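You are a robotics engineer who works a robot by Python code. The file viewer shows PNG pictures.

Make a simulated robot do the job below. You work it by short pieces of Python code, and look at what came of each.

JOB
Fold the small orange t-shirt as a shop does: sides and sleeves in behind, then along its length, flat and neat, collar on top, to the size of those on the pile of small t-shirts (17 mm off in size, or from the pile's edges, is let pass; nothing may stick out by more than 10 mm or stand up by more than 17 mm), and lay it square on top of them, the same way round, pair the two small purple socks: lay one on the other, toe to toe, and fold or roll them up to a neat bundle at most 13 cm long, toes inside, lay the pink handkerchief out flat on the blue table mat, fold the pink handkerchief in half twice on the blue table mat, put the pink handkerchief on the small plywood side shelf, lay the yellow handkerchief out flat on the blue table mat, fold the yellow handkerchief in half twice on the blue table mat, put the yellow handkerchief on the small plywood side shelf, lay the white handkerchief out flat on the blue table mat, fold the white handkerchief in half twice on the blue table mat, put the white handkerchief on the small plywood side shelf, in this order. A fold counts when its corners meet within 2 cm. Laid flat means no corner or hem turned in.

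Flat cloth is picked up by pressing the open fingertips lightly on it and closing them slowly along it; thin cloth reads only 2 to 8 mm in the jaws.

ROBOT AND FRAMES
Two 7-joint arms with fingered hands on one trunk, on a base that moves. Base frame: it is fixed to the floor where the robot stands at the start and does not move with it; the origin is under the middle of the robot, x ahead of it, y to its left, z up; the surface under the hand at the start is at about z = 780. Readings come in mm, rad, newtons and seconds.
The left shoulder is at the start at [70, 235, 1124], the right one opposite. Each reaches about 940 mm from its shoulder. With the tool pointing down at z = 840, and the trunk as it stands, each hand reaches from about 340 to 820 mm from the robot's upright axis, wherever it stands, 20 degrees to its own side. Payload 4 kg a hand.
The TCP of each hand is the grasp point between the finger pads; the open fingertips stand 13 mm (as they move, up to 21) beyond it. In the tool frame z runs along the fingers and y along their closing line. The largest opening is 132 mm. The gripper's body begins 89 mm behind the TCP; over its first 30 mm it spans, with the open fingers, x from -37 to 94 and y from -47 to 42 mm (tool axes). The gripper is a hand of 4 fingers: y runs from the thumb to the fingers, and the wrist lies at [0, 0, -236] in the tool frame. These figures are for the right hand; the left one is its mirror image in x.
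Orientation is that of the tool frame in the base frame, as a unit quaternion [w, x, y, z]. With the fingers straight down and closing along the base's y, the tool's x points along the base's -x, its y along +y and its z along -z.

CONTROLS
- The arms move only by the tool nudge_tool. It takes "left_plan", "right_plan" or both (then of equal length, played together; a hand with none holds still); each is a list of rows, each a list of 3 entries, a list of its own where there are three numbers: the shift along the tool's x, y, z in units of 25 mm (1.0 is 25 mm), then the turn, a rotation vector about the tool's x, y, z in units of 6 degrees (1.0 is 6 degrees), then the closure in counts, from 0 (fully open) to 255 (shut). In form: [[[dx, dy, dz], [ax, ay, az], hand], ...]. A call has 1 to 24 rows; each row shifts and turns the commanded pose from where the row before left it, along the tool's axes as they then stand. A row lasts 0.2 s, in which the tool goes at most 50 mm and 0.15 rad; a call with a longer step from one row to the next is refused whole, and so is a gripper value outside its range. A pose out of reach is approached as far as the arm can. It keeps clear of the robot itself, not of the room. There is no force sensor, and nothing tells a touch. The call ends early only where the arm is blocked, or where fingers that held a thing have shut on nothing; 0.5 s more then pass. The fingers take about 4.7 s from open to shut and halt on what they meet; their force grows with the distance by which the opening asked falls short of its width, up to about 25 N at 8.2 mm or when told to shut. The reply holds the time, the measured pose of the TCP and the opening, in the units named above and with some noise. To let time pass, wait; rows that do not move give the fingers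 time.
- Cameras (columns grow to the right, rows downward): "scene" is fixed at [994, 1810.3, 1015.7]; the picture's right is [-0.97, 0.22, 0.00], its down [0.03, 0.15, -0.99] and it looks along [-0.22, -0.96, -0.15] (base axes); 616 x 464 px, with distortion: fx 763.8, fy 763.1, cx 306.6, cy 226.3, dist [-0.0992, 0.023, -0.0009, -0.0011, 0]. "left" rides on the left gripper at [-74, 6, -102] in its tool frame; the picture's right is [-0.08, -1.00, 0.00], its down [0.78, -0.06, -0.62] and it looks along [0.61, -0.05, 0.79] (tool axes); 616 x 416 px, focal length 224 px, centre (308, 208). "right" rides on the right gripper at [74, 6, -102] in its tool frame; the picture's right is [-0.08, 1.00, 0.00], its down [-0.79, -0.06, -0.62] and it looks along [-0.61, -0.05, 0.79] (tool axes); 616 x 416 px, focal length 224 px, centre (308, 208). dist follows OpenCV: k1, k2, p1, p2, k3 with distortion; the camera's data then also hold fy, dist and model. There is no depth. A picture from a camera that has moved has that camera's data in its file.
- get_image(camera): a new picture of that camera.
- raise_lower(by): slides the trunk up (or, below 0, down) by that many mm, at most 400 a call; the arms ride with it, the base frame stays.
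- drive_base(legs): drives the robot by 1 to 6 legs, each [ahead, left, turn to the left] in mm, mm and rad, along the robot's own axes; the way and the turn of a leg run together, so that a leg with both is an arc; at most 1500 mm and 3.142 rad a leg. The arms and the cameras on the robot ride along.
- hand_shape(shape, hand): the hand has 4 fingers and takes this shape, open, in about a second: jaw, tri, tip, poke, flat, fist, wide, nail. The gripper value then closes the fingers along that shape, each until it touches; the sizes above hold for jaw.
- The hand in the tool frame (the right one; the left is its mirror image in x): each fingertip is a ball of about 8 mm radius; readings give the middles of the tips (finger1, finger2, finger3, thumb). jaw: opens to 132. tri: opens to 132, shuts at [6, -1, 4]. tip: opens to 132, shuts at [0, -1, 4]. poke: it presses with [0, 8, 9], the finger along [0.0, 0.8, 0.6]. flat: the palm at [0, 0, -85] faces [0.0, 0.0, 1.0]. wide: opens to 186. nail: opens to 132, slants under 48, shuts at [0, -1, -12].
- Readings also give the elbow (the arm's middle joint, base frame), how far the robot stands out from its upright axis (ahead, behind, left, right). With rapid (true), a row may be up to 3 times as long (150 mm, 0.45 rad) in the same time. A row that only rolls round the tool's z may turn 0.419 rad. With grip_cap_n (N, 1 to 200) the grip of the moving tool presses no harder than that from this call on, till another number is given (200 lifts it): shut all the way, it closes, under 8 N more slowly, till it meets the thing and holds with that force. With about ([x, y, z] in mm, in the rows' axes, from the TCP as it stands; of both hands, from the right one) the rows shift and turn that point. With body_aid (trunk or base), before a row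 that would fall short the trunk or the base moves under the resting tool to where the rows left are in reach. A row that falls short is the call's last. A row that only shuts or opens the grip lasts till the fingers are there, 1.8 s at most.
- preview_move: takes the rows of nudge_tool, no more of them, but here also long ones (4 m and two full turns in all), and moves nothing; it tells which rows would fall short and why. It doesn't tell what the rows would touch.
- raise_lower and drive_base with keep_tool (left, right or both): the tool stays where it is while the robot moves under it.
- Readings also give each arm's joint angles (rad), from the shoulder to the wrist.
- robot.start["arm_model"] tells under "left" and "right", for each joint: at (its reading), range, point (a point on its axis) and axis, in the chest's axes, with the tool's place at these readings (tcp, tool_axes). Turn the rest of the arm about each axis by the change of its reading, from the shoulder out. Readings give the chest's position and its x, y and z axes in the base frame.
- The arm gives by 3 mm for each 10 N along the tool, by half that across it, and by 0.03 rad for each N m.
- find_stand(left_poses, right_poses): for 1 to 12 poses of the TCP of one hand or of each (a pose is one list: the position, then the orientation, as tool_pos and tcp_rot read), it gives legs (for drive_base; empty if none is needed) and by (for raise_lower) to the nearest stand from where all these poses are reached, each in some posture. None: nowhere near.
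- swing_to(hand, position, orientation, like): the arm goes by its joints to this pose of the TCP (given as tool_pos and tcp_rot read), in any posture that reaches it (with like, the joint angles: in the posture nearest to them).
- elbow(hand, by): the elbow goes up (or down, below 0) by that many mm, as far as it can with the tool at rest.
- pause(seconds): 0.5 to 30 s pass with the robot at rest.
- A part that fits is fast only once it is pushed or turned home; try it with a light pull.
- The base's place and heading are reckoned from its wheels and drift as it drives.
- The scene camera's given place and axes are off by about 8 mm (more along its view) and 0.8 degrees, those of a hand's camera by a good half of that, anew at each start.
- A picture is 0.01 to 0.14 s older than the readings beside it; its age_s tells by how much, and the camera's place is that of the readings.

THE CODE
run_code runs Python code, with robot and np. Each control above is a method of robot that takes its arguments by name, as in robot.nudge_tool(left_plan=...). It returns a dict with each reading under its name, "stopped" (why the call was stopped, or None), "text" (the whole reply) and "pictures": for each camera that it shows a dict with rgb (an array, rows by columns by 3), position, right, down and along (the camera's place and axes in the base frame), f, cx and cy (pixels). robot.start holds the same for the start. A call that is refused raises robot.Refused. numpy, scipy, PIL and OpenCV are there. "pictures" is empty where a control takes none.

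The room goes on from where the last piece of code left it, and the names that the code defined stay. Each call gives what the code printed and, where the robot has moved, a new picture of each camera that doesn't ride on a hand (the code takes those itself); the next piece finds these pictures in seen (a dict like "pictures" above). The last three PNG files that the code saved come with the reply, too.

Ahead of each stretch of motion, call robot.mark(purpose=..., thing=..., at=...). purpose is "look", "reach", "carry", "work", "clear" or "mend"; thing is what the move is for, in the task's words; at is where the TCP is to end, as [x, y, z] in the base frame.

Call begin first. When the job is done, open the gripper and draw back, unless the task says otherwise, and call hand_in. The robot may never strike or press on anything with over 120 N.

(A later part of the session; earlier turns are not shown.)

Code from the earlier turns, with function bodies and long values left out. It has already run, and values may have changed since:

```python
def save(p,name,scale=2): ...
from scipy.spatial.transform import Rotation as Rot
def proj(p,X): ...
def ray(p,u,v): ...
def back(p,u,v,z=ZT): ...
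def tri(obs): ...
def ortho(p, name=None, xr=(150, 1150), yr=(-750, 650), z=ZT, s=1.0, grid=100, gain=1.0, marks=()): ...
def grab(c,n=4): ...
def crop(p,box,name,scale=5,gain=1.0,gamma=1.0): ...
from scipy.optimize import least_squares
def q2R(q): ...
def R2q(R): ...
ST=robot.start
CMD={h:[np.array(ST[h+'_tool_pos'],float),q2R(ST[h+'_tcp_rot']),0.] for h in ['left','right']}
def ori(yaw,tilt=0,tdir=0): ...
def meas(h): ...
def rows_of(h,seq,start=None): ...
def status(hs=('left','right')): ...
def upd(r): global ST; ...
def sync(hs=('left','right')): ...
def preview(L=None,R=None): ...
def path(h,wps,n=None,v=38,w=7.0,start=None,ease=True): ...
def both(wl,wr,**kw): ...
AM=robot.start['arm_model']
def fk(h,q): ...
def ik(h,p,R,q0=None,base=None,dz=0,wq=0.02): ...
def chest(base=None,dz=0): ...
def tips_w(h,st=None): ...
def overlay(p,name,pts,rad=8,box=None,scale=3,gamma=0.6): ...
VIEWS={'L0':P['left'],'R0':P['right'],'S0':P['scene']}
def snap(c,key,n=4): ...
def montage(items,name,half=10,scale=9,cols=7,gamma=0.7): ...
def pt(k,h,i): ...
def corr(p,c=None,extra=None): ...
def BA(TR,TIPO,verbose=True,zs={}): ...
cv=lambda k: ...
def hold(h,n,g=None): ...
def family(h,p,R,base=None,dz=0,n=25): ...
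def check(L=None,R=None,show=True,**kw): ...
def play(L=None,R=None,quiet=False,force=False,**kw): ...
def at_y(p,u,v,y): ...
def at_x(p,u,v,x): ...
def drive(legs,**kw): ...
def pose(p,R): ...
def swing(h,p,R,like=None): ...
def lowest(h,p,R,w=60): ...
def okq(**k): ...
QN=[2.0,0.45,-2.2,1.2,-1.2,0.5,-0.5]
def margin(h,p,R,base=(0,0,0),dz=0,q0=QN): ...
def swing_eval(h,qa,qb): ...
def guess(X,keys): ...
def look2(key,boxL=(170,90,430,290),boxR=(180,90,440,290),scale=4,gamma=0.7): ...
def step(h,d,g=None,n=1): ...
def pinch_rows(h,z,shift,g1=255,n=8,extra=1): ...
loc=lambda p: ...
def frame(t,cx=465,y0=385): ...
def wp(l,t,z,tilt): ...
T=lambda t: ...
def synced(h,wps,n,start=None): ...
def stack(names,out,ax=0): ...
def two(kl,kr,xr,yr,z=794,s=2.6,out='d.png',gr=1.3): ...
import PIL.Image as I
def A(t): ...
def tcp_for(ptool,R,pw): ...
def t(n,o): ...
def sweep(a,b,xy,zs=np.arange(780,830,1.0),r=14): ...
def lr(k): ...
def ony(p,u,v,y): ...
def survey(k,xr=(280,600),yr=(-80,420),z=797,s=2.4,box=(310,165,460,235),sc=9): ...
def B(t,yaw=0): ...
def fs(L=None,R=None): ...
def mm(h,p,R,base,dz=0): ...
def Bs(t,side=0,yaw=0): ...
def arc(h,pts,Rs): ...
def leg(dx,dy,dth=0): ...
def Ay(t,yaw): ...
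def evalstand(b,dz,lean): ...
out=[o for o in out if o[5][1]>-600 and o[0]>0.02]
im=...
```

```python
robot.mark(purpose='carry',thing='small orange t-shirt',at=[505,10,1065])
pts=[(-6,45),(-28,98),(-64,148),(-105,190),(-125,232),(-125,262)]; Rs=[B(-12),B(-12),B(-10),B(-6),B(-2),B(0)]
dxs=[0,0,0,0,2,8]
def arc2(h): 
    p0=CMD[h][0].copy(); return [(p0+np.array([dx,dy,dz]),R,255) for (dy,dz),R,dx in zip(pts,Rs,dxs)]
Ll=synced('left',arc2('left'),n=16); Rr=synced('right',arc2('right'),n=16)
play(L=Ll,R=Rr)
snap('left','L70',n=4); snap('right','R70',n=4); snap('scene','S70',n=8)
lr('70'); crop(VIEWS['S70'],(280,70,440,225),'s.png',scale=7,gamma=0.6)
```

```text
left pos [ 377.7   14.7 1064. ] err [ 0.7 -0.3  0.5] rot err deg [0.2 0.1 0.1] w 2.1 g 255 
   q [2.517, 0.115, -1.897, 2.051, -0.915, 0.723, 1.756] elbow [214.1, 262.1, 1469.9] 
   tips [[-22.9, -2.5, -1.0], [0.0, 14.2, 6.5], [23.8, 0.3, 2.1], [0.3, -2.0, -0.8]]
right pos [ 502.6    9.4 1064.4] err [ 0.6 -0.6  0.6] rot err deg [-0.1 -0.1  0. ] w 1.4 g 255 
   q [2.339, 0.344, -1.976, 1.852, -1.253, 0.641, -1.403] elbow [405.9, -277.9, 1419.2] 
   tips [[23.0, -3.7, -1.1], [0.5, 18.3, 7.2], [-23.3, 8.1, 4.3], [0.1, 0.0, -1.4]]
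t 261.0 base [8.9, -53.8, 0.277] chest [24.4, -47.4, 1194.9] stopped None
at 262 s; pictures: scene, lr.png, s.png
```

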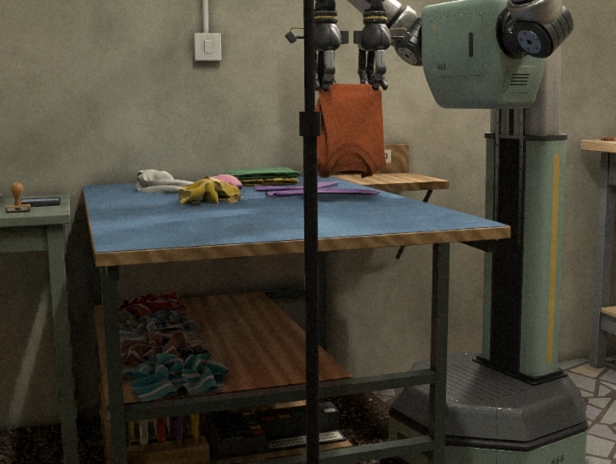

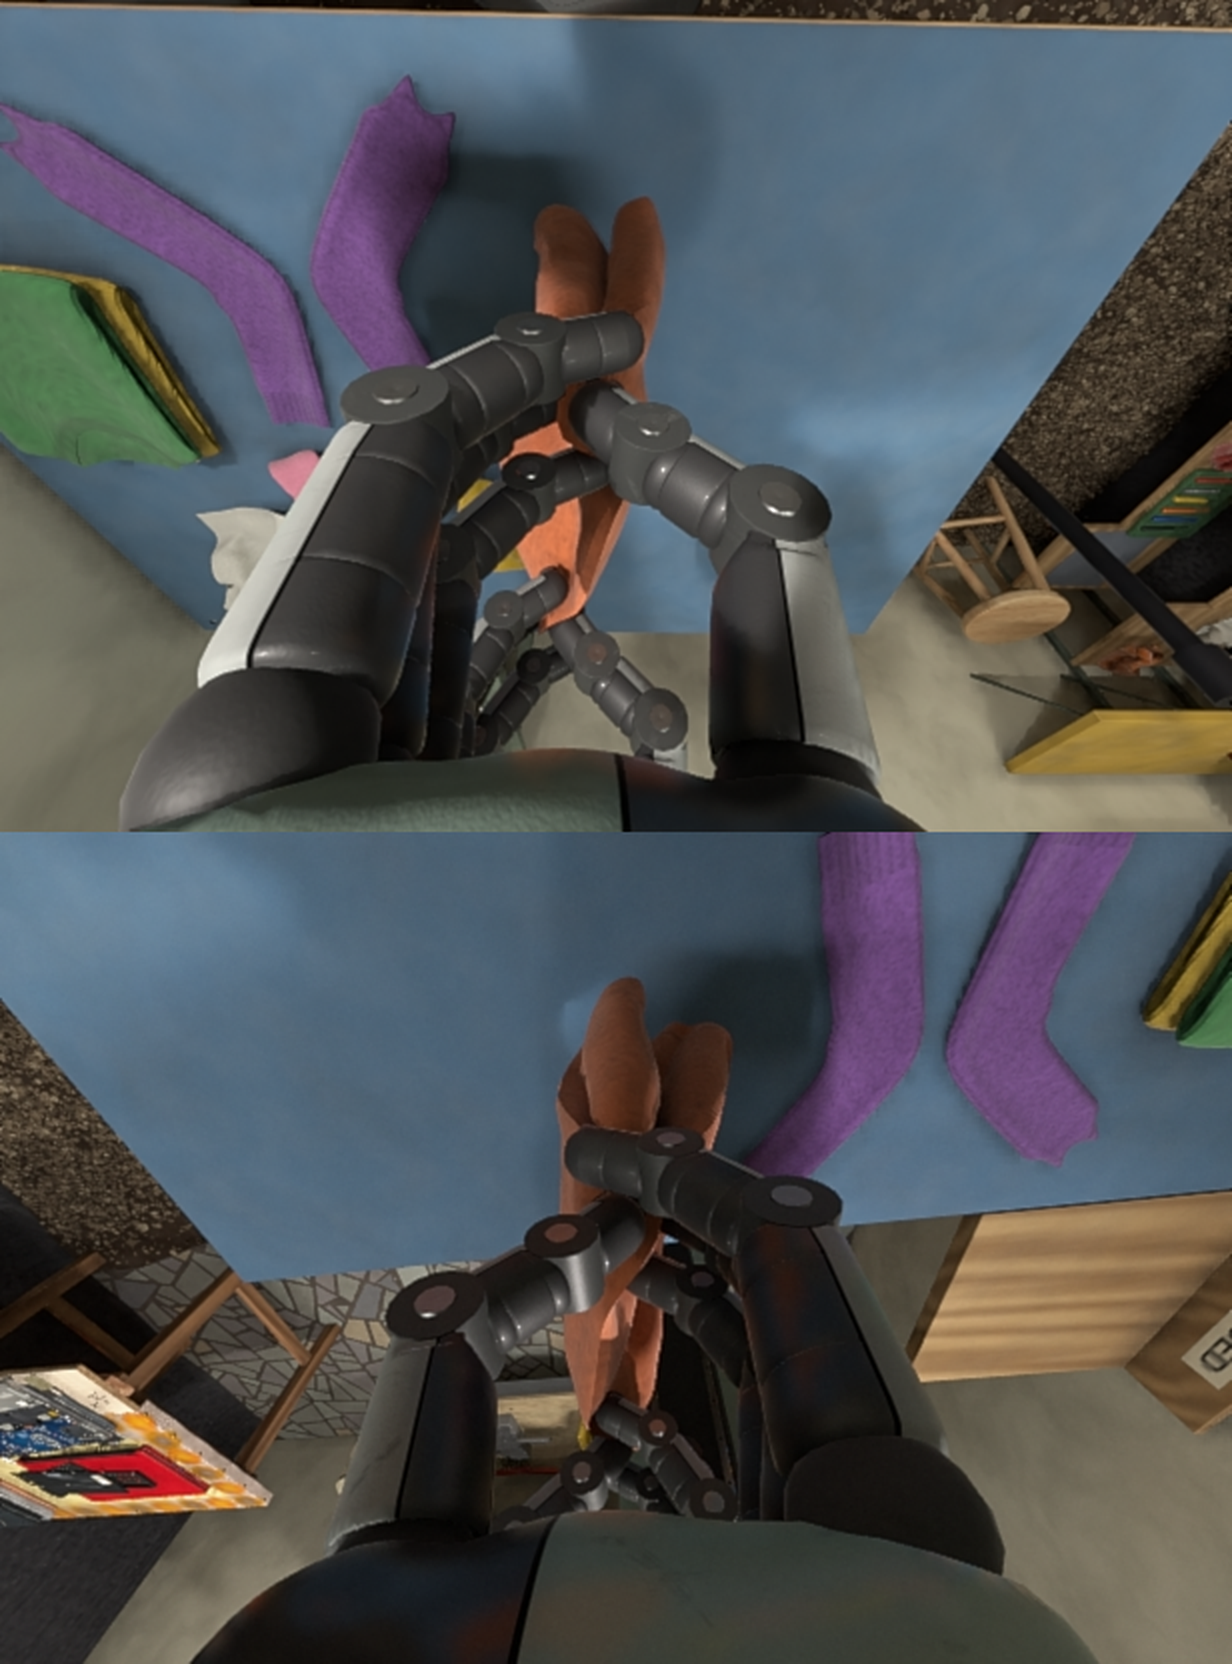

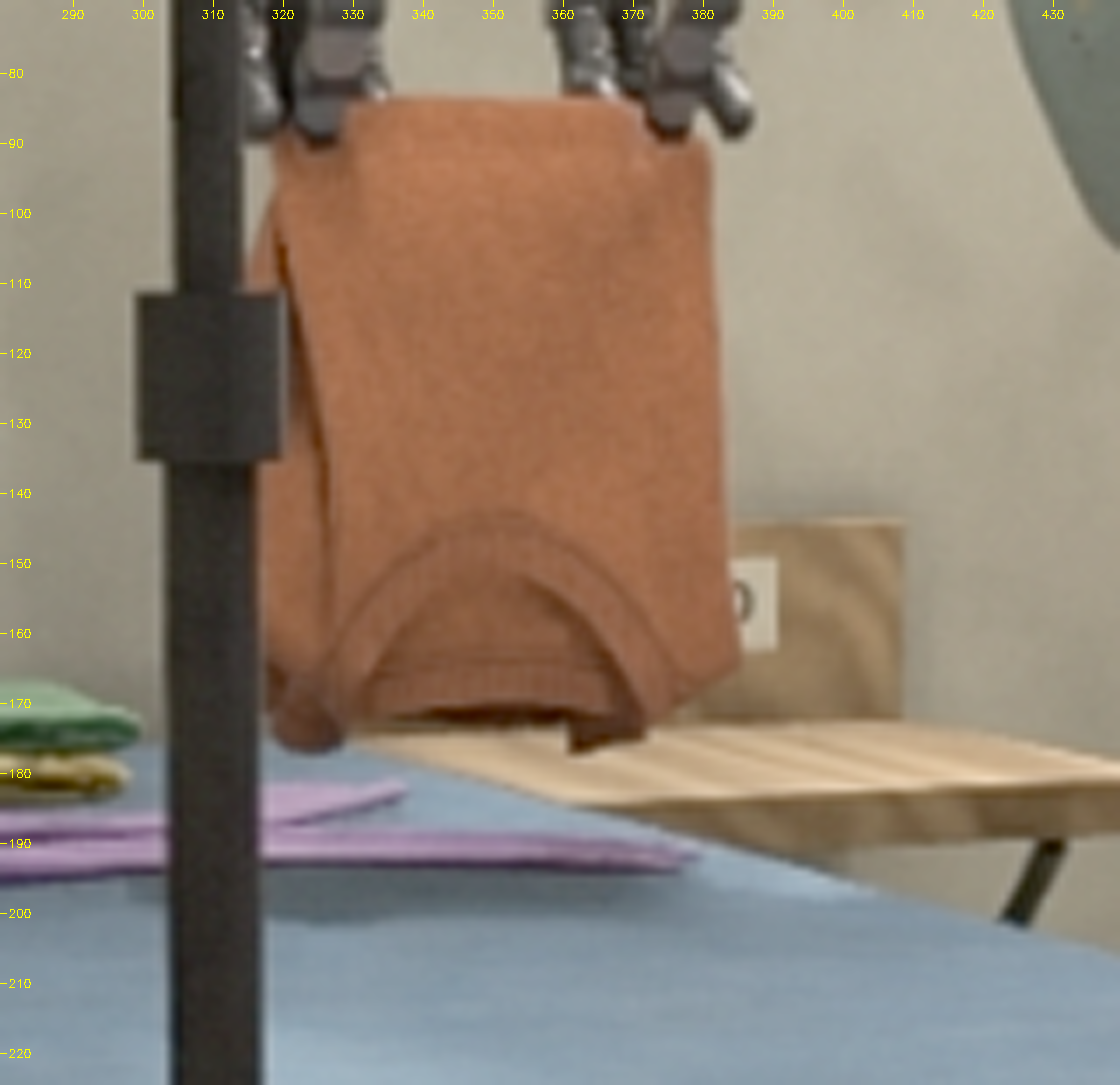

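```python
snap('scene','S70',n=16); S=cv('S70'); crop(VIEWS['S70'],(305,135,395,185),'s.png',scale=13,gamma=0.55)
for n,uv,y in [('top',(350,83.3),10),('near top',(381,91),15),('far top',(318.5,91),10),('near shoulder',(385.3,164),35),('near neck',(372,173.5),35),('far neck',(329,173.5),30),('hem near',(361.5,177),-25),('hem far',(324,177),-35),('far side',(316,140),0)]:
    print(n,ony(S,*uv,y))
b=np.array(ST['robot x, y, heading']); 
def rel(p,b): c,s=np.cos(b[2]),np.sin(b[2]); d=np.array(p[:2])-b[:2]; return np.array([d[0]*c+d[1]*s,-d[0]*s+d[1]*c])
def wor(q,b): c,s=np.cos(b[2]),np.sin(b[2]); return np.array([b[0]+q[0]*c-q[1]*s,b[1]+q[0]*s+q[1]*c])
e=rel(ST['right_elbow'],b); print('elbow rel',e,np.linalg.norm(e))
bt=np.array([130,-20,-0.93])
for f in np.linspace(0,1,7):
    bb=b+(bt-b)*f; print(bb,'elbowR',wor(e,bb),'R',wor(rel(ST['right_tool_pos'],b),bb),'L',wor(rel(ST['left_tool_pos'],b),bb))
```

```text
top [ 439.7   10.  1071.8]
near top [ 361.6   15.  1052.8]
far top [ 519.3   10.  1053.7]
near shoulder [357.2  35.  874.1]
near neck [391.7  35.  851.6]
far neck [500.1  30.  854.7]
hem near [399.6 -25.  837.9]
hem far [495.4 -35.  840.2]
far side [524.2   0.  935.2]
elbow rel [ 320.6 -324.1] 455.8835487270844
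[  8.9 -53.8   0.3] elbowR [ 405.9 -277.9] R [502.6   9.4] L [377.7  14.7]
[ 29.1 -48.2   0.1] elbowR [ 373.3 -347.1] R [525.5 -84.9] L [404.1 -54.7]
[ 49.3 -42.5  -0.1] elbowR [ 326.8 -404.2] R [ 528.3 -177.7] L [ 415.4 -123.9]
[ 69.5 -36.9  -0.3] elbowR [ 269.1 -446.7] R [ 511.8 -265.1] L [ 412.  -189.8]
[ 89.6 -31.3  -0.5] elbowR [ 203.4 -472.7] R [ 477.5 -343.2] L [ 394.7 -249.5]
[109.8 -25.6  -0.7] elbowR [ 133.1 -480.9] R [ 427.5 -408.8] L [ 365.1 -300.5]
[130.  -20.   -0.9] elbowR [  61.8 -470.8] R [ 364.7 -458.9] L [ 325.2 -340.3]
at 262 s; pictures: s.png
```

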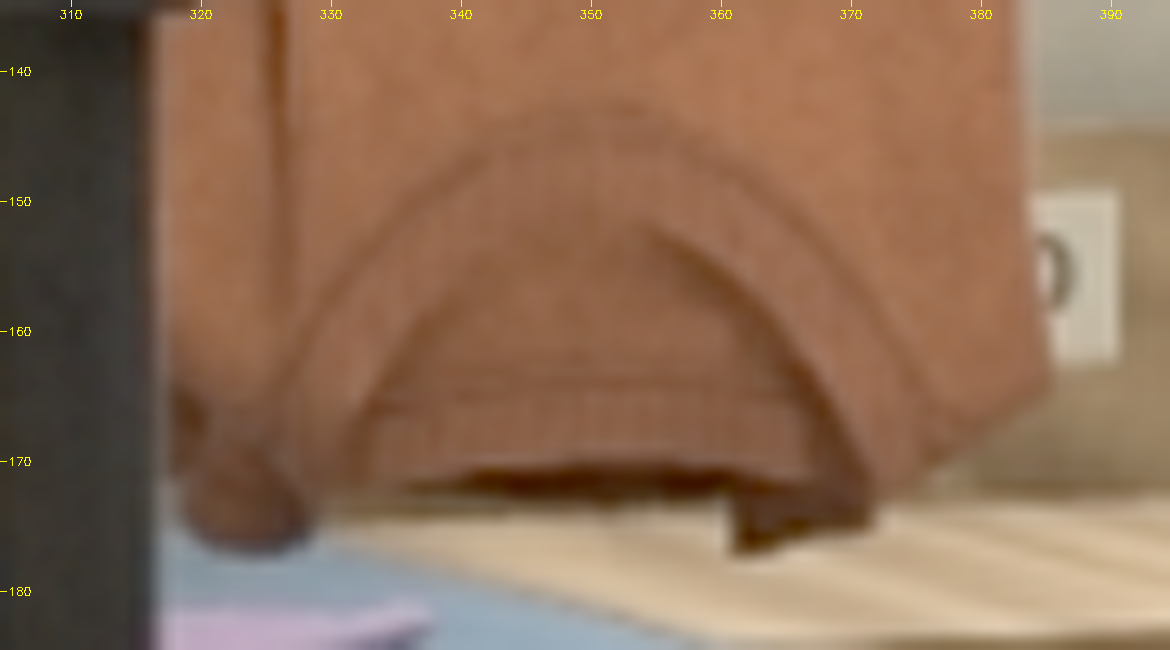

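```python
def At(t,side=12,yaw=4): return Rot.from_euler('z',yaw,degrees=True)*Rot.from_euler('x',-side,degrees=True)*A(t)
print(At(20).apply([0,0,1]))
def evalstand(b,dz=0,xs=720):
    res=[]
    for h,yy,xo in (('left',-434,-4),('right',-558,4)):
        for p,R in (((xs+xo,yy+10,1055),At(30)),((478+xo,yy,845),At(22))):
            m,q,el=margin(h,p,R,base=b,dz=dz); res.append((round(float(m),2),el))
    return res
out=[]
for th in (-0.6,-0.75,-0.9):
  for bx in (110,140,170):
    for by in (0,-40,-80):
        r=evalstand((bx,by,th)); out.append((min(x[0] for x in r),(bx,by,th),[x[0] for x in r],r[2][1].round(0),r[3][1].round(0)))
out.sort(key=lambda o:-o[0])
for o in out[:20]: print(o)
```

```text
[ 0.4 -0.2 -0.9]
(0.28, (110, -80, -0.75), [0.3, 0.28, 0.35, 0.49], array([ 279., -498., 1302.]), array([ 128., -635., 1226.]))
(0.25, (170, -80, -0.9), [0.25, 0.26, 0.33, 0.51], array([ 282., -514., 1295.]), array([ 124., -627., 1226.]))
(0.23, (110, -40, -0.75), [0.3, 0.23, 0.34, 0.54], array([ 282., -459., 1294.]), array([ 113., -601., 1227.]))
(0.23, (170, -40, -0.9), [0.26, 0.23, 0.33, 0.56], array([ 281., -475., 1295.]), array([ 110., -590., 1231.]))
(0.22, (140, -80, -0.75), [0.31, 0.22, 0.46, 0.49], array([ 280., -524., 1322.]), array([ 133., -643., 1228.]))
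(0.2, (170, 0, -0.9), [0.27, 0.2, 0.3, 0.55], array([ 286., -429., 1297.]), array([ 102., -552., 1232.]))
(0.19, (140, -80, -0.9), [0.25, 0.33, 0.19, 0.51], array([ 280., -478., 1295.]), array([ 120., -619., 1226.]))
(0.18, (110, 0, -0.75), [0.3, 0.18, 0.31, 0.49], array([ 285., -412., 1297.]), array([ 106., -561., 1239.]))
(0.18, (140, -40, -0.9), [0.26, 0.3, 0.18, 0.56], array([ 280., -433., 1304.]), array([ 107., -583., 1228.]))
(0.17, (140, -40, -0.75), [0.31, 0.17, 0.48, 0.54], array([ 278., -490., 1315.]), array([ 116., -608., 1230.]))
(0.16, (110, -80, -0.6), [0.35, 0.16, 0.46, 0.49], array([ 281., -538., 1327.]), array([ 142., -655., 1234.]))
(0.15, (170, -80, -0.75), [0.31, 0.15, 0.47, 0.46], array([ 283., -545., 1333.]), array([ 137., -650., 1229.]))
(0.14, (140, 0, -0.9), [0.26, 0.26, 0.14, 0.57], array([ 287., -387., 1295.]), array([  99., -545., 1229.]))
(0.12, (140, 0, -0.75), [0.3, 0.12, 0.47, 0.45], array([ 281., -451., 1307.]), array([ 110., -567., 1244.]))
(0.11, (170, -40, -0.75), [0.31, 0.11, 0.49, 0.52], array([ 279., -513., 1326.]), array([ 119., -612., 1233.]))
(0.1, (110, -40, -0.6), [0.33, 0.1, 0.49, 0.36], array([ 278., -505., 1322.]), array([ 132., -614., 1258.]))
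(0.1, (140, -80, -0.6), [0.35, 0.1, 0.46, 0.42], array([ 286., -559., 1335.]), array([ 147., -661., 1234.]))
(0.06, (170, 0, -0.75), [0.31, 0.06, 0.51, 0.41], array([ 278., -476., 1320.]), array([ 113., -571., 1249.]))
(0.04, (140, -40, -0.6), [0.31, 0.04, 0.49, 0.35], array([ 280., -526., 1332.]), array([ 133., -621., 1254.]))
(0.04, (170, -80, -0.6), [0.35, 0.04, 0.46, 0.34], array([ 290., -575., 1344.]), array([ 143., -669., 1214.]))
at 262 s; pictures: none, as the robot has not moved
```

```python
def leg_to(x,y,th):
    b=ST['robot x, y, heading']; d=rel([x,y],np.array(b)); a=th-b[2]
    if abs(a)<1e-3: return [float(d[0]),float(d[1]),float(a)]
    V=np.array([[np.sin(a),-(1-np.cos(a))],[1-np.cos(a),np.sin(a)]])/a; u=np.linalg.solve(V,d); return [float(u[0]),float(u[1]),float(a)]
robot.mark(purpose='carry',thing='small orange t-shirt',at=[410,-420,1064])
lg=leg_to(140,-5,-0.83); print(lg)
drive([lg])
snap('left','L71',n=4); snap('right','R71',n=4); lr('71')
```

```text
[118.7707332255274, 87.11597545806552, -1.107]
['robot x, y, heading: [76.6, -0.5, -0.316]', 'stands out: [590.0, 290.0, 320.0, 400.0]', "stopped in leg 1: the robot was blocked (the scanner: something stands in the base's way); the commanded pose is now the measured one"]
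left pos [ 420.2 -154.  1063.2] err [0. 0. 0.] rot err deg [0. 0. 0.] w 0.0 g 255 
   q [2.513, 0.115, -1.901, 2.053, -0.915, 0.717, 1.754] elbow [421.0, 141.0, 1469.9] 
   tips [[-23.6, -5.1, -1.2], [0.3, 13.9, 6.8], [22.5, -0.8, 1.8], [-0.2, -0.7, 0.8]]
right pos [ 520.2 -228.  1064.3] err [0. 0. 0.] rot err deg [0. 0. 0.] w 0.7 g 255 
   q [2.272, 0.361, -1.892, 1.838, -1.344, 0.6, -1.428] elbow [289.1, -422.0, 1403.0] 
   tips [[23.0, -3.7, -1.1], [0.5, 18.3, 7.2], [-23.0, 7.1, 3.3], [0.1, 0.0, -1.4]]
t 269.0 base [76.6, -0.5, -0.316] chest [90.8, -10.2, 1195.3] stopped stopped in leg 1: the robot was blocked (the scanner: something stands in the base's way); the commanded pose is now the measured one
at 270 s; pictures: scene, lr.png
```

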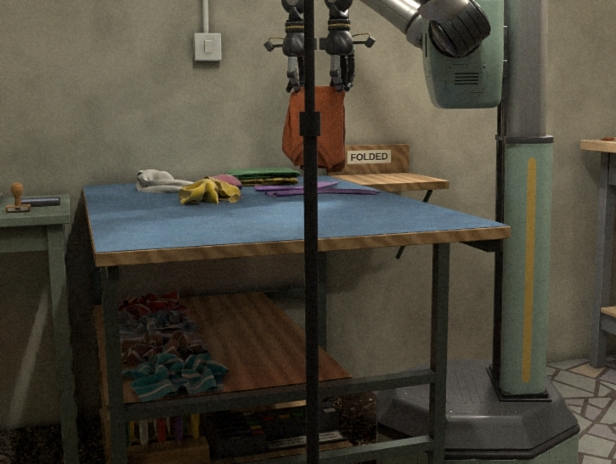

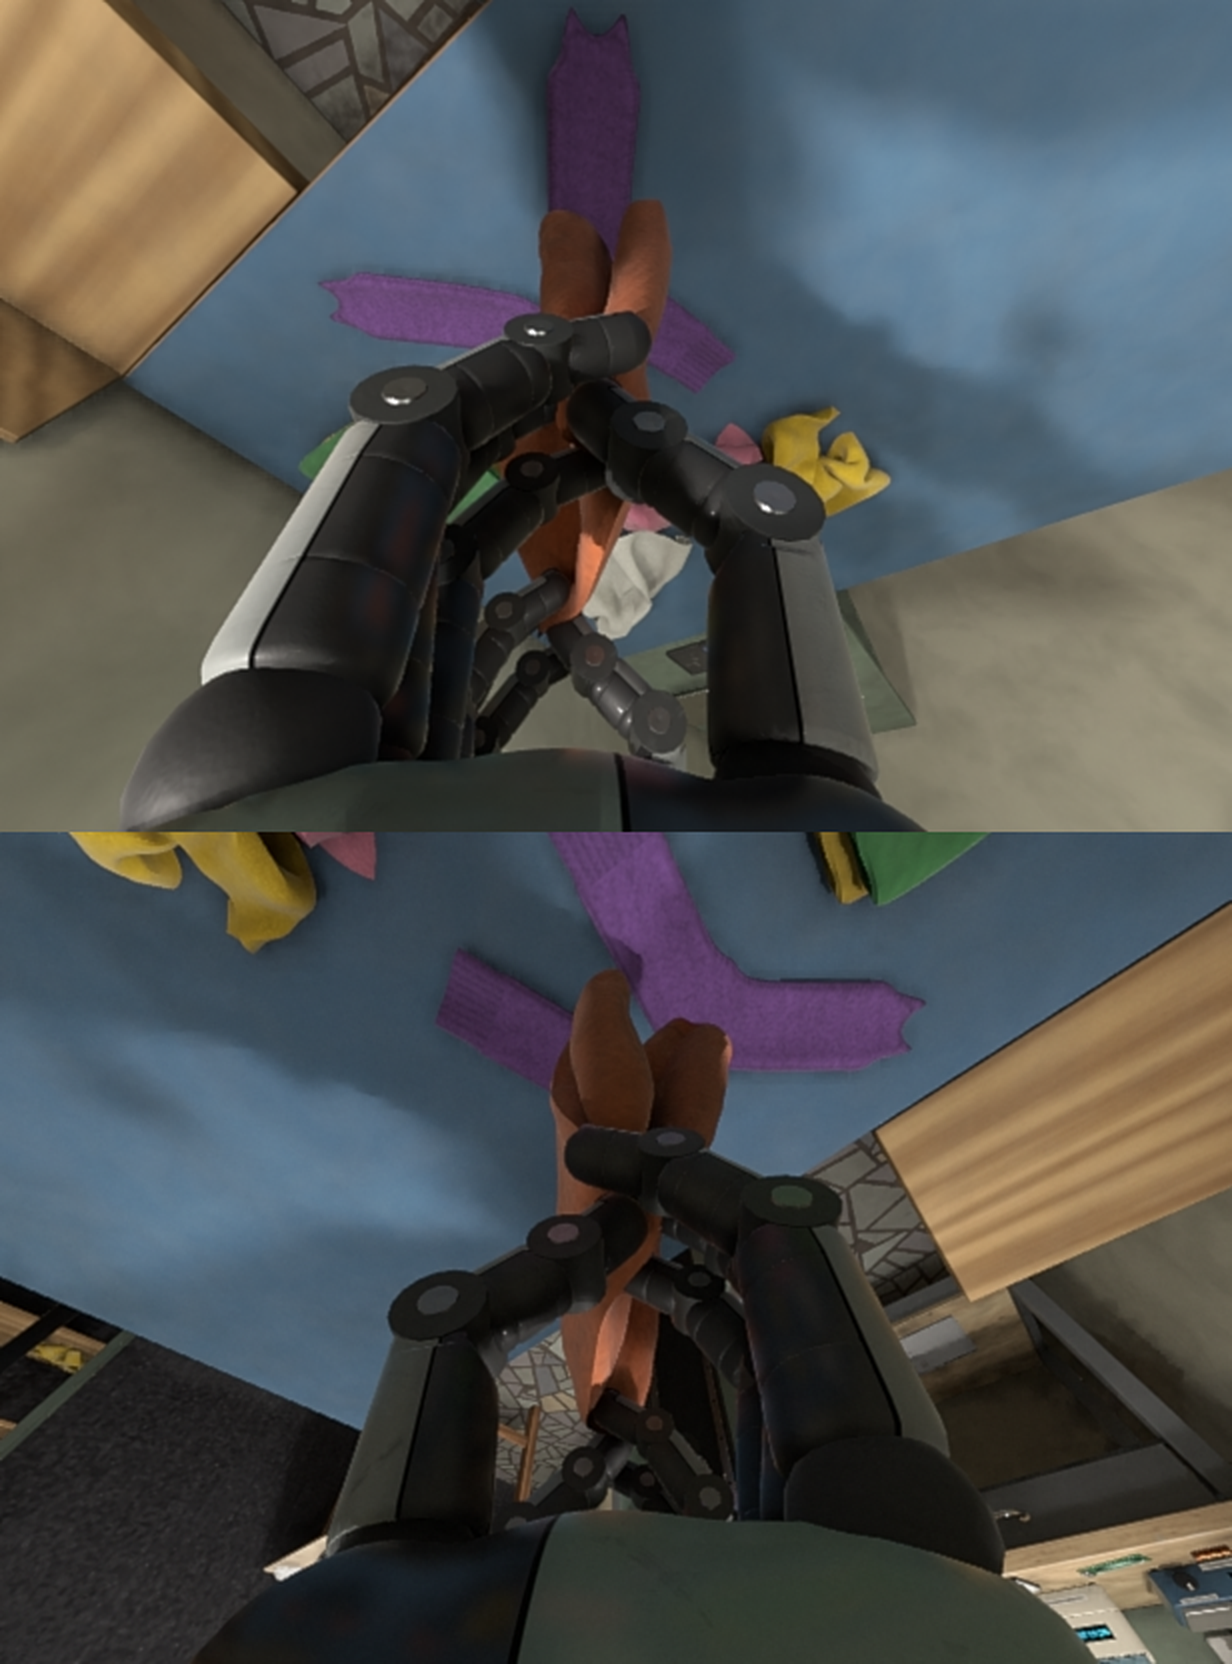

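```python
snap('scene','S71',n=12); S=cv('S71')
crop(VIEWS['S71'],(90,225,616,464),'s.png',scale=3,gamma=0.5)
crop(VIEWS['R71'],(380,100,616,416),'r.png',scale=4,gamma=0.5)
for p in [(77,0,250),(77,0,0),(77+290,0,250),(77-290,0,250),(255,495,783),(400,450,750),(400,450,300),(330,400,300)]: print(p,proj(S,p))
for t in [(140,-5,-0.83),(110,-40,-0.75),(110,-80,-0.75)]:
    pass
Lp=[pose((716,-424,1055),At(30)),pose((474,-434,845),At(22))]; Rp=[pose((724,-548,1055),At(30)),pose((482,-558,845),At(22))]
print(fs(L=Lp,R=Rp))
```

```text
(77, 0, 250) [475.7 387.3]
(77, 0, 0) [472.6 470.8]
(367, 0, 250) [375.8 398.6]
(-213, 0, 250) [567.9 376.2]
(255, 495, 783) [513.5 226.5]
(400, 450, 750) [435.4 243.3]
(400, 450, 300) [430.8 456.3]
(330, 400, 300) [451.9 442.1]
['legs: [[75.0, -225.0, 0.0]]', 'by: 0.0']
at 270 s; pictures: scene, s.png, r.png
```

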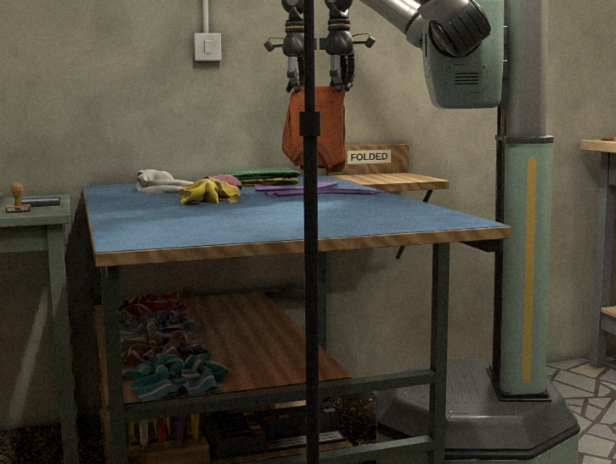

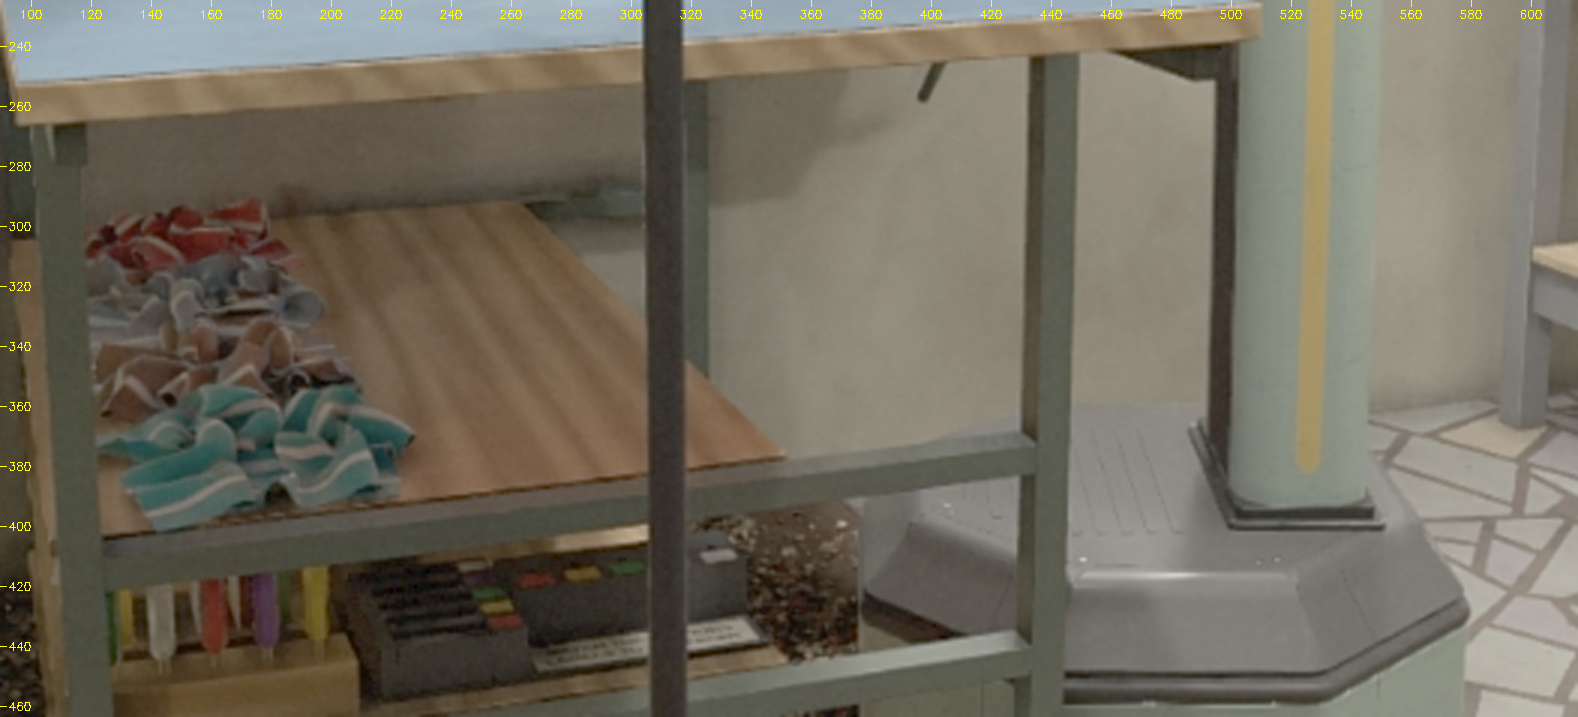

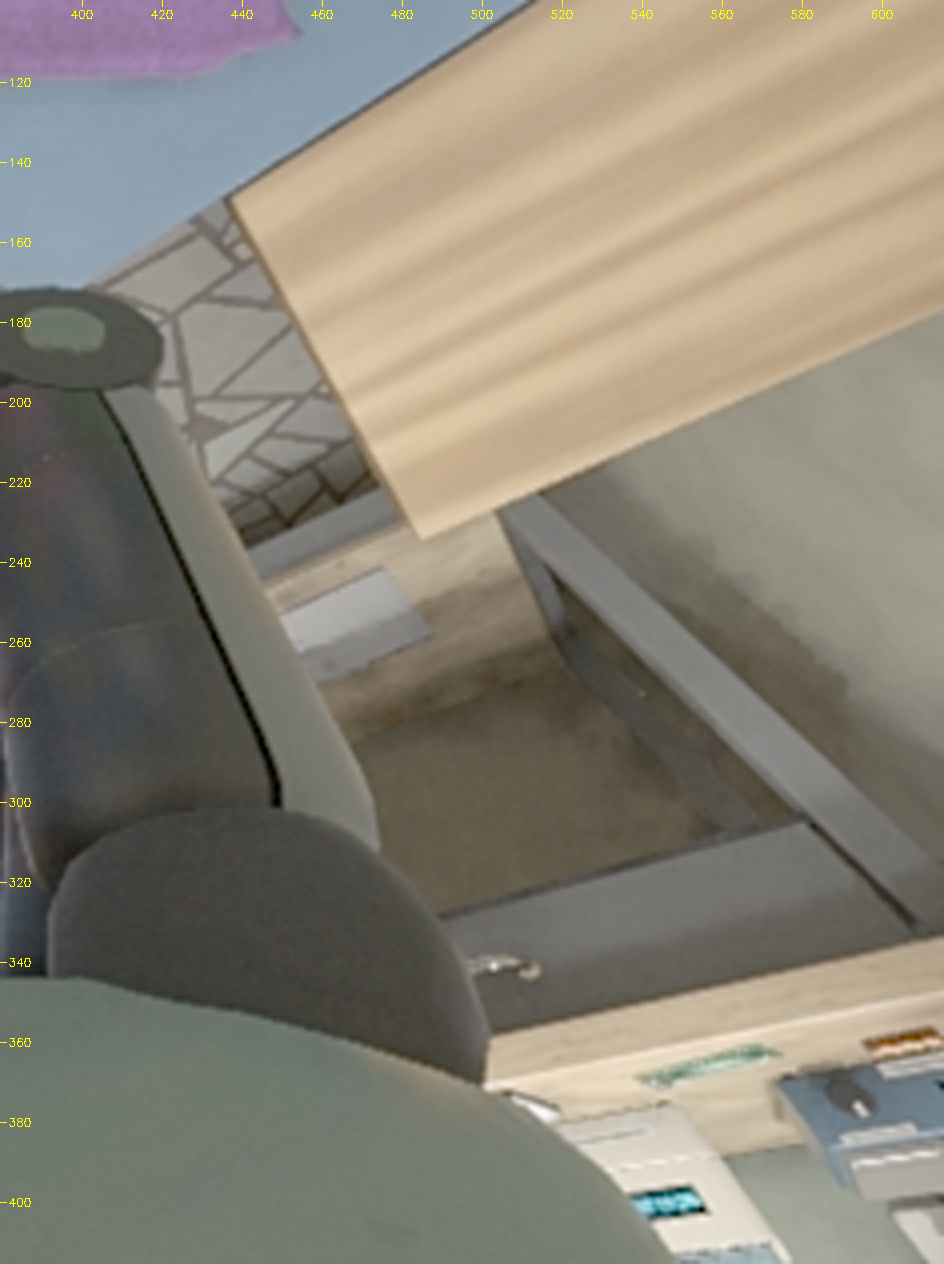

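```python
def best_elbow(h,p,R,b,dz,ylim):
    c,A_=chest(b,dz); pc=A_.T@(np.asarray(p,float)-c); Rc=A_.T@R.as_matrix(); rg=np.array(AM[h]['range']); lo,hi=rg[:,0],rg[:,1]
    def f(q):
        t,Rr,pts=fk(h,q); m=np.minimum(q-lo,hi-q); el=A_@pts[3]+c
        return np.concatenate([(t-pc)/3,Rot.from_matrix(Rr@Rc.T).as_rotvec()*100,3*np.maximum(0,0.35-m),[max(0,ylim-el[1])/3]])
    s=least_squares(f,np.clip(QN,lo+1e-3,hi-1e-3),bounds=(lo,hi),max_nfev=40); t,Rr,pts=fk(h,s.x)
    e=np.linalg.norm(t-pc)+200*Rot.from_matrix(Rr@Rc.T).magnitude()
    return round(float(np.minimum(s.x-lo,hi-s.x).min() if e<1.5 else -e/100),2),(A_@pts[3]+c).round(0)
out=[]
for th in (-0.32,-0.45,-0.6,-0.75):
  for bx in (30,65):
    for by in (0,-40,-80,-120,-160):
        b=(bx,by,th); r=evalstand(b,0,700); e=best_elbow('right',(482,-558,845),At(22),b,0,-555)
        out.append((min(x[0] for x in r),b,[x[0] for x in r],r[2][1].round(0),r[3][1].round(0),e))
out.sort(key=lambda o:-o[0])
for o in out[:22]: print(o)
```

```text
(0.35, (30, -120, -0.6), [0.35, 0.35, 0.35, 0.43], array([ 259., -511., 1301.]), array([ 142., -661., 1220.]), (-0.15, array([ 202., -565., 1346.])))
(0.34, (65, -160, -0.6), [0.34, 0.35, 0.38, 0.36], array([ 270., -578., 1321.]), array([ 176., -701., 1222.]), (-0.27, array([ 248., -569., 1370.])))
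(0.33, (30, -160, -0.6), [0.34, 0.35, 0.33, 0.39], array([ 264., -543., 1299.]), array([ 163., -686., 1222.]), (-0.19, array([ 222., -566., 1359.])))
(0.32, (30, -160, -0.45), [0.35, 0.32, 0.4, 0.35], array([ 272., -583., 1326.]), array([ 182., -706., 1222.]), (-0.4, array([ 256., -576., 1360.])))
(0.31, (30, -80, -0.6), [0.34, 0.31, 0.36, 0.5], array([ 259., -475., 1294.]), array([ 126., -629., 1229.]), (-0.06, array([ 177., -560., 1333.])))
(0.31, (65, -120, -0.6), [0.35, 0.31, 0.42, 0.42], array([ 263., -550., 1319.]), array([ 152., -674., 1223.]), (-0.24, array([ 226., -570., 1356.])))
(0.25, (30, -120, -0.45), [0.35, 0.25, 0.44, 0.48], array([ 264., -554., 1326.]), array([ 163., -674., 1243.]), (-0.36, array([ 234., -578., 1347.])))
(0.25, (65, -160, -0.45), [0.35, 0.25, 0.39, 0.35], array([ 282., -609., 1338.]), array([ 197., -717., 1228.]), (-0.48, array([ 285., -577., 1369.])))
(0.25, (65, -80, -0.6), [0.35, 0.25, 0.45, 0.5], array([ 259., -518., 1316.]), array([ 134., -641., 1232.]), (-0.16, array([ 198., -567., 1341.])))
(0.24, (30, -40, -0.6), [0.33, 0.24, 0.35, 0.46], array([ 262., -432., 1290.]), array([ 117., -591., 1244.]), (0.08, array([ 147., -555., 1308.])))
(0.22, (65, -80, -0.75), [0.3, 0.35, 0.22, 0.49], array([ 257., -461., 1301.]), array([ 119., -620., 1223.]), (0.05, array([ 168., -555., 1330.])))
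(0.22, (65, -120, -0.75), [0.29, 0.35, 0.22, 0.45], array([ 260., -501., 1292.]), array([ 136., -651., 1223.]), (-0.02, array([ 194., -556., 1351.])))
(0.21, (30, -160, -0.32), [0.33, 0.21, 0.41, 0.41], array([ 281., -606., 1342.]), array([ 203., -711., 1247.]), (-0.57, array([ 289., -583., 1355.])))
(0.2, (65, -40, -0.75), [0.3, 0.32, 0.2, 0.53], array([ 259., -420., 1296.]), array([ 106., -586., 1222.]), (0.21, array([ 136., -555., 1293.])))
(0.2, (65, -160, -0.75), [0.28, 0.34, 0.2, 0.4], array([ 262., -533., 1296.]), array([ 156., -678., 1221.]), (-0.06, array([ 215., -558., 1364.])))
(0.19, (65, -120, -0.45), [0.35, 0.19, 0.45, 0.45], array([ 271., -580., 1339.]), array([ 172., -687., 1241.]), (-0.47, array([ 261., -581., 1354.])))
(0.18, (65, -40, -0.6), [0.33, 0.18, 0.48, 0.42], array([ 258., -483., 1310.]), array([ 124., -603., 1250.]), (-0.03, array([ 166., -558., 1325.])))
(0.17, (30, -80, -0.45), [0.25, 0.17, 0.47, 0.35], array([ 259., -524., 1322.]), array([ 147., -639., 1260.]), (-0.28, array([ 205., -575., 1332.])))
(0.15, (65, -160, -0.32), [0.33, 0.15, 0.39, 0.32], array([ 292., -629., 1348.]), array([ 213., -726., 1234.]), (-0.65, array([ 321., -583., 1361.])))
(0.15, (30, 0, -0.6), [0.19, 0.15, 0.27, 0.35], array([ 273., -381., 1269.]), array([ 112., -551., 1256.]), (0.35, array([ 112., -551., 1256.])))
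(0.15, (65, 0, -0.75), [0.29, 0.26, 0.15, 0.53], array([ 271., -372., 1269.]), array([ 100., -548., 1231.]), (0.53, array([ 100., -548., 1231.])))
(0.13, (30, -120, -0.32), [0.2, 0.13, 0.44, 0.38], array([ 270., -578., 1343.]), array([ 175., -685., 1249.]), (-0.55, array([ 264., -587., 1341.])))
at 270 s; pictures: none, as the robot has not moved
```

```python
for b in ((55,-5,-0.68),(55,-10,-0.65)):
    r=evalstand(b,0,715); print(b,[x[0] for x in r],r[3][1].round(0))
robot.mark(purpose='carry',thing='small orange t-shirt',at=[350,-330,1064])
drive([leg_to(55,-6,-0.67)])
```

```text
(55, -5, -0.68) [0.3, 0.21, 0.11, 0.46] [ 107. -558. 1241.]
(55, -10, -0.65) [0.3, 0.19, 0.24, 0.43] [ 111. -566. 1247.]
['robot x, y, heading: [53.2, -4.0, -0.659]', 'stands out: [590.0, 290.0, 320.0, 390.0]']
left pos [ 328.4 -263.9 1063.8] err [0. 0. 0.] rot err deg [0. 0. 0.] w 0.0 g 255 
   q [2.505, 0.096, -1.913, 2.023, -0.915, 0.723, 1.738] elbow [426.9, 5.2, 1467.9] 
   tips [[-23.6, -5.1, -1.2], [0.3, 13.9, 6.8], [22.5, -0.8, 1.8], [0.5, 0.0, -0.2]]
right pos [ 398.1 -367.3 1064.3] err [0. 0. 0.] rot err deg [0. 0. 0.] w 0.3 g 255 
   q [2.264, 0.368, -1.906, 1.824, -1.339, 0.597, -1.45] elbow [115.2, -477.2, 1399.9] 
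   tips [[23.0, -3.7, -1.1], [0.5, 18.3, 7.2], [-23.3, 5.9, 3.8], [-0.2, 1.4, -0.6]]
t 271.9 base [53.2, -4.0, -0.659] chest [65.1, -9.4, 1196.2] stopped None
at 272 s; pictures: scene
```

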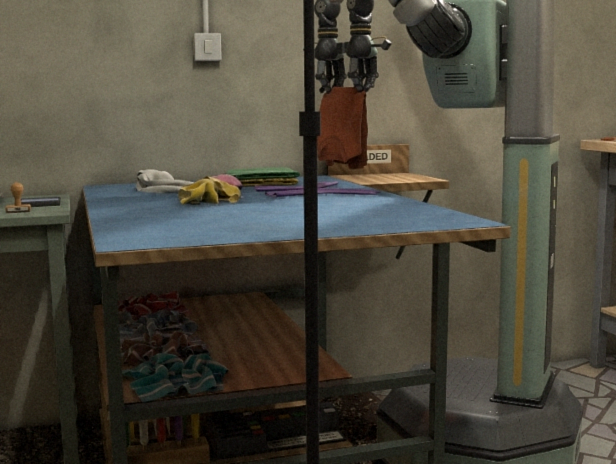

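```python
robot.mark(purpose='carry',thing='small orange t-shirt',at=[640,-535,1068])
def pair(mid,yaw,lean,side,gap=124.7,g=255):
    u=np.array([-np.sin(np.radians(yaw)),np.cos(np.radians(yaw)),0]); R=At(lean,side,yaw+2); mid=np.array(mid,float)
    return (mid+u*gap/2,R,g),(mid-u*gap/2,R,g)
W=[pair((450,-385,1068),22,8,5),pair((550,-448,1070),10,18,10),pair((640,-474,1068),4,25,12)]
Ll=synced('left',[w[0] for w in W],n=14); Rr=synced('right',[w[1] for w in W],n=14)
play(L=Ll,R=Rr)
snap('left','L72',n=4); snap('right','R72',n=4); snap('scene','S72',n=8)
two('L72','R72',(420,850),(-700,-300),z=820,s=2.0)
lr('72'); crop(VIEWS['S72'],(180,60,340,200),'s.png',scale=7,gamma=0.6)
```

```text
left pos [ 635.6 -413.5 1068.1] err [-0.1 -1.7  0.1] rot err deg [ 0.  -0.2 -0. ] w 0.0 g 255 
   q [2.213, -0.082, -2.215, 1.201, -1.169, 0.346, 0.48] elbow [448.1, -83.9, 1384.9] 
   tips [[-23.6, -5.1, -1.2], [0.3, 13.9, 6.8], [22.5, -0.8, 1.8], [0.4, 0.4, -1.0]]
right pos [ 643.7 -537.9 1068.8] err [-0.6 -1.7  0.8] rot err deg [0.  0.1 0.3] w 0.0 g 255 
   q [2.032, 0.133, -2.072, 0.955, -1.012, 0.379, -1.421] elbow [205.9, -447.9, 1335.0] 
   tips [[23.6, -4.9, -1.1], [-0.1, 17.0, 7.3], [-23.0, 4.3, 3.5], [-0.2, 1.4, -0.6]]
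t 277.0 base [53.3, -3.9, -0.659] chest [66.1, -10.7, 1196.4] stopped None
at 278 s; pictures: scene, d.png, lr.png, s.png
```

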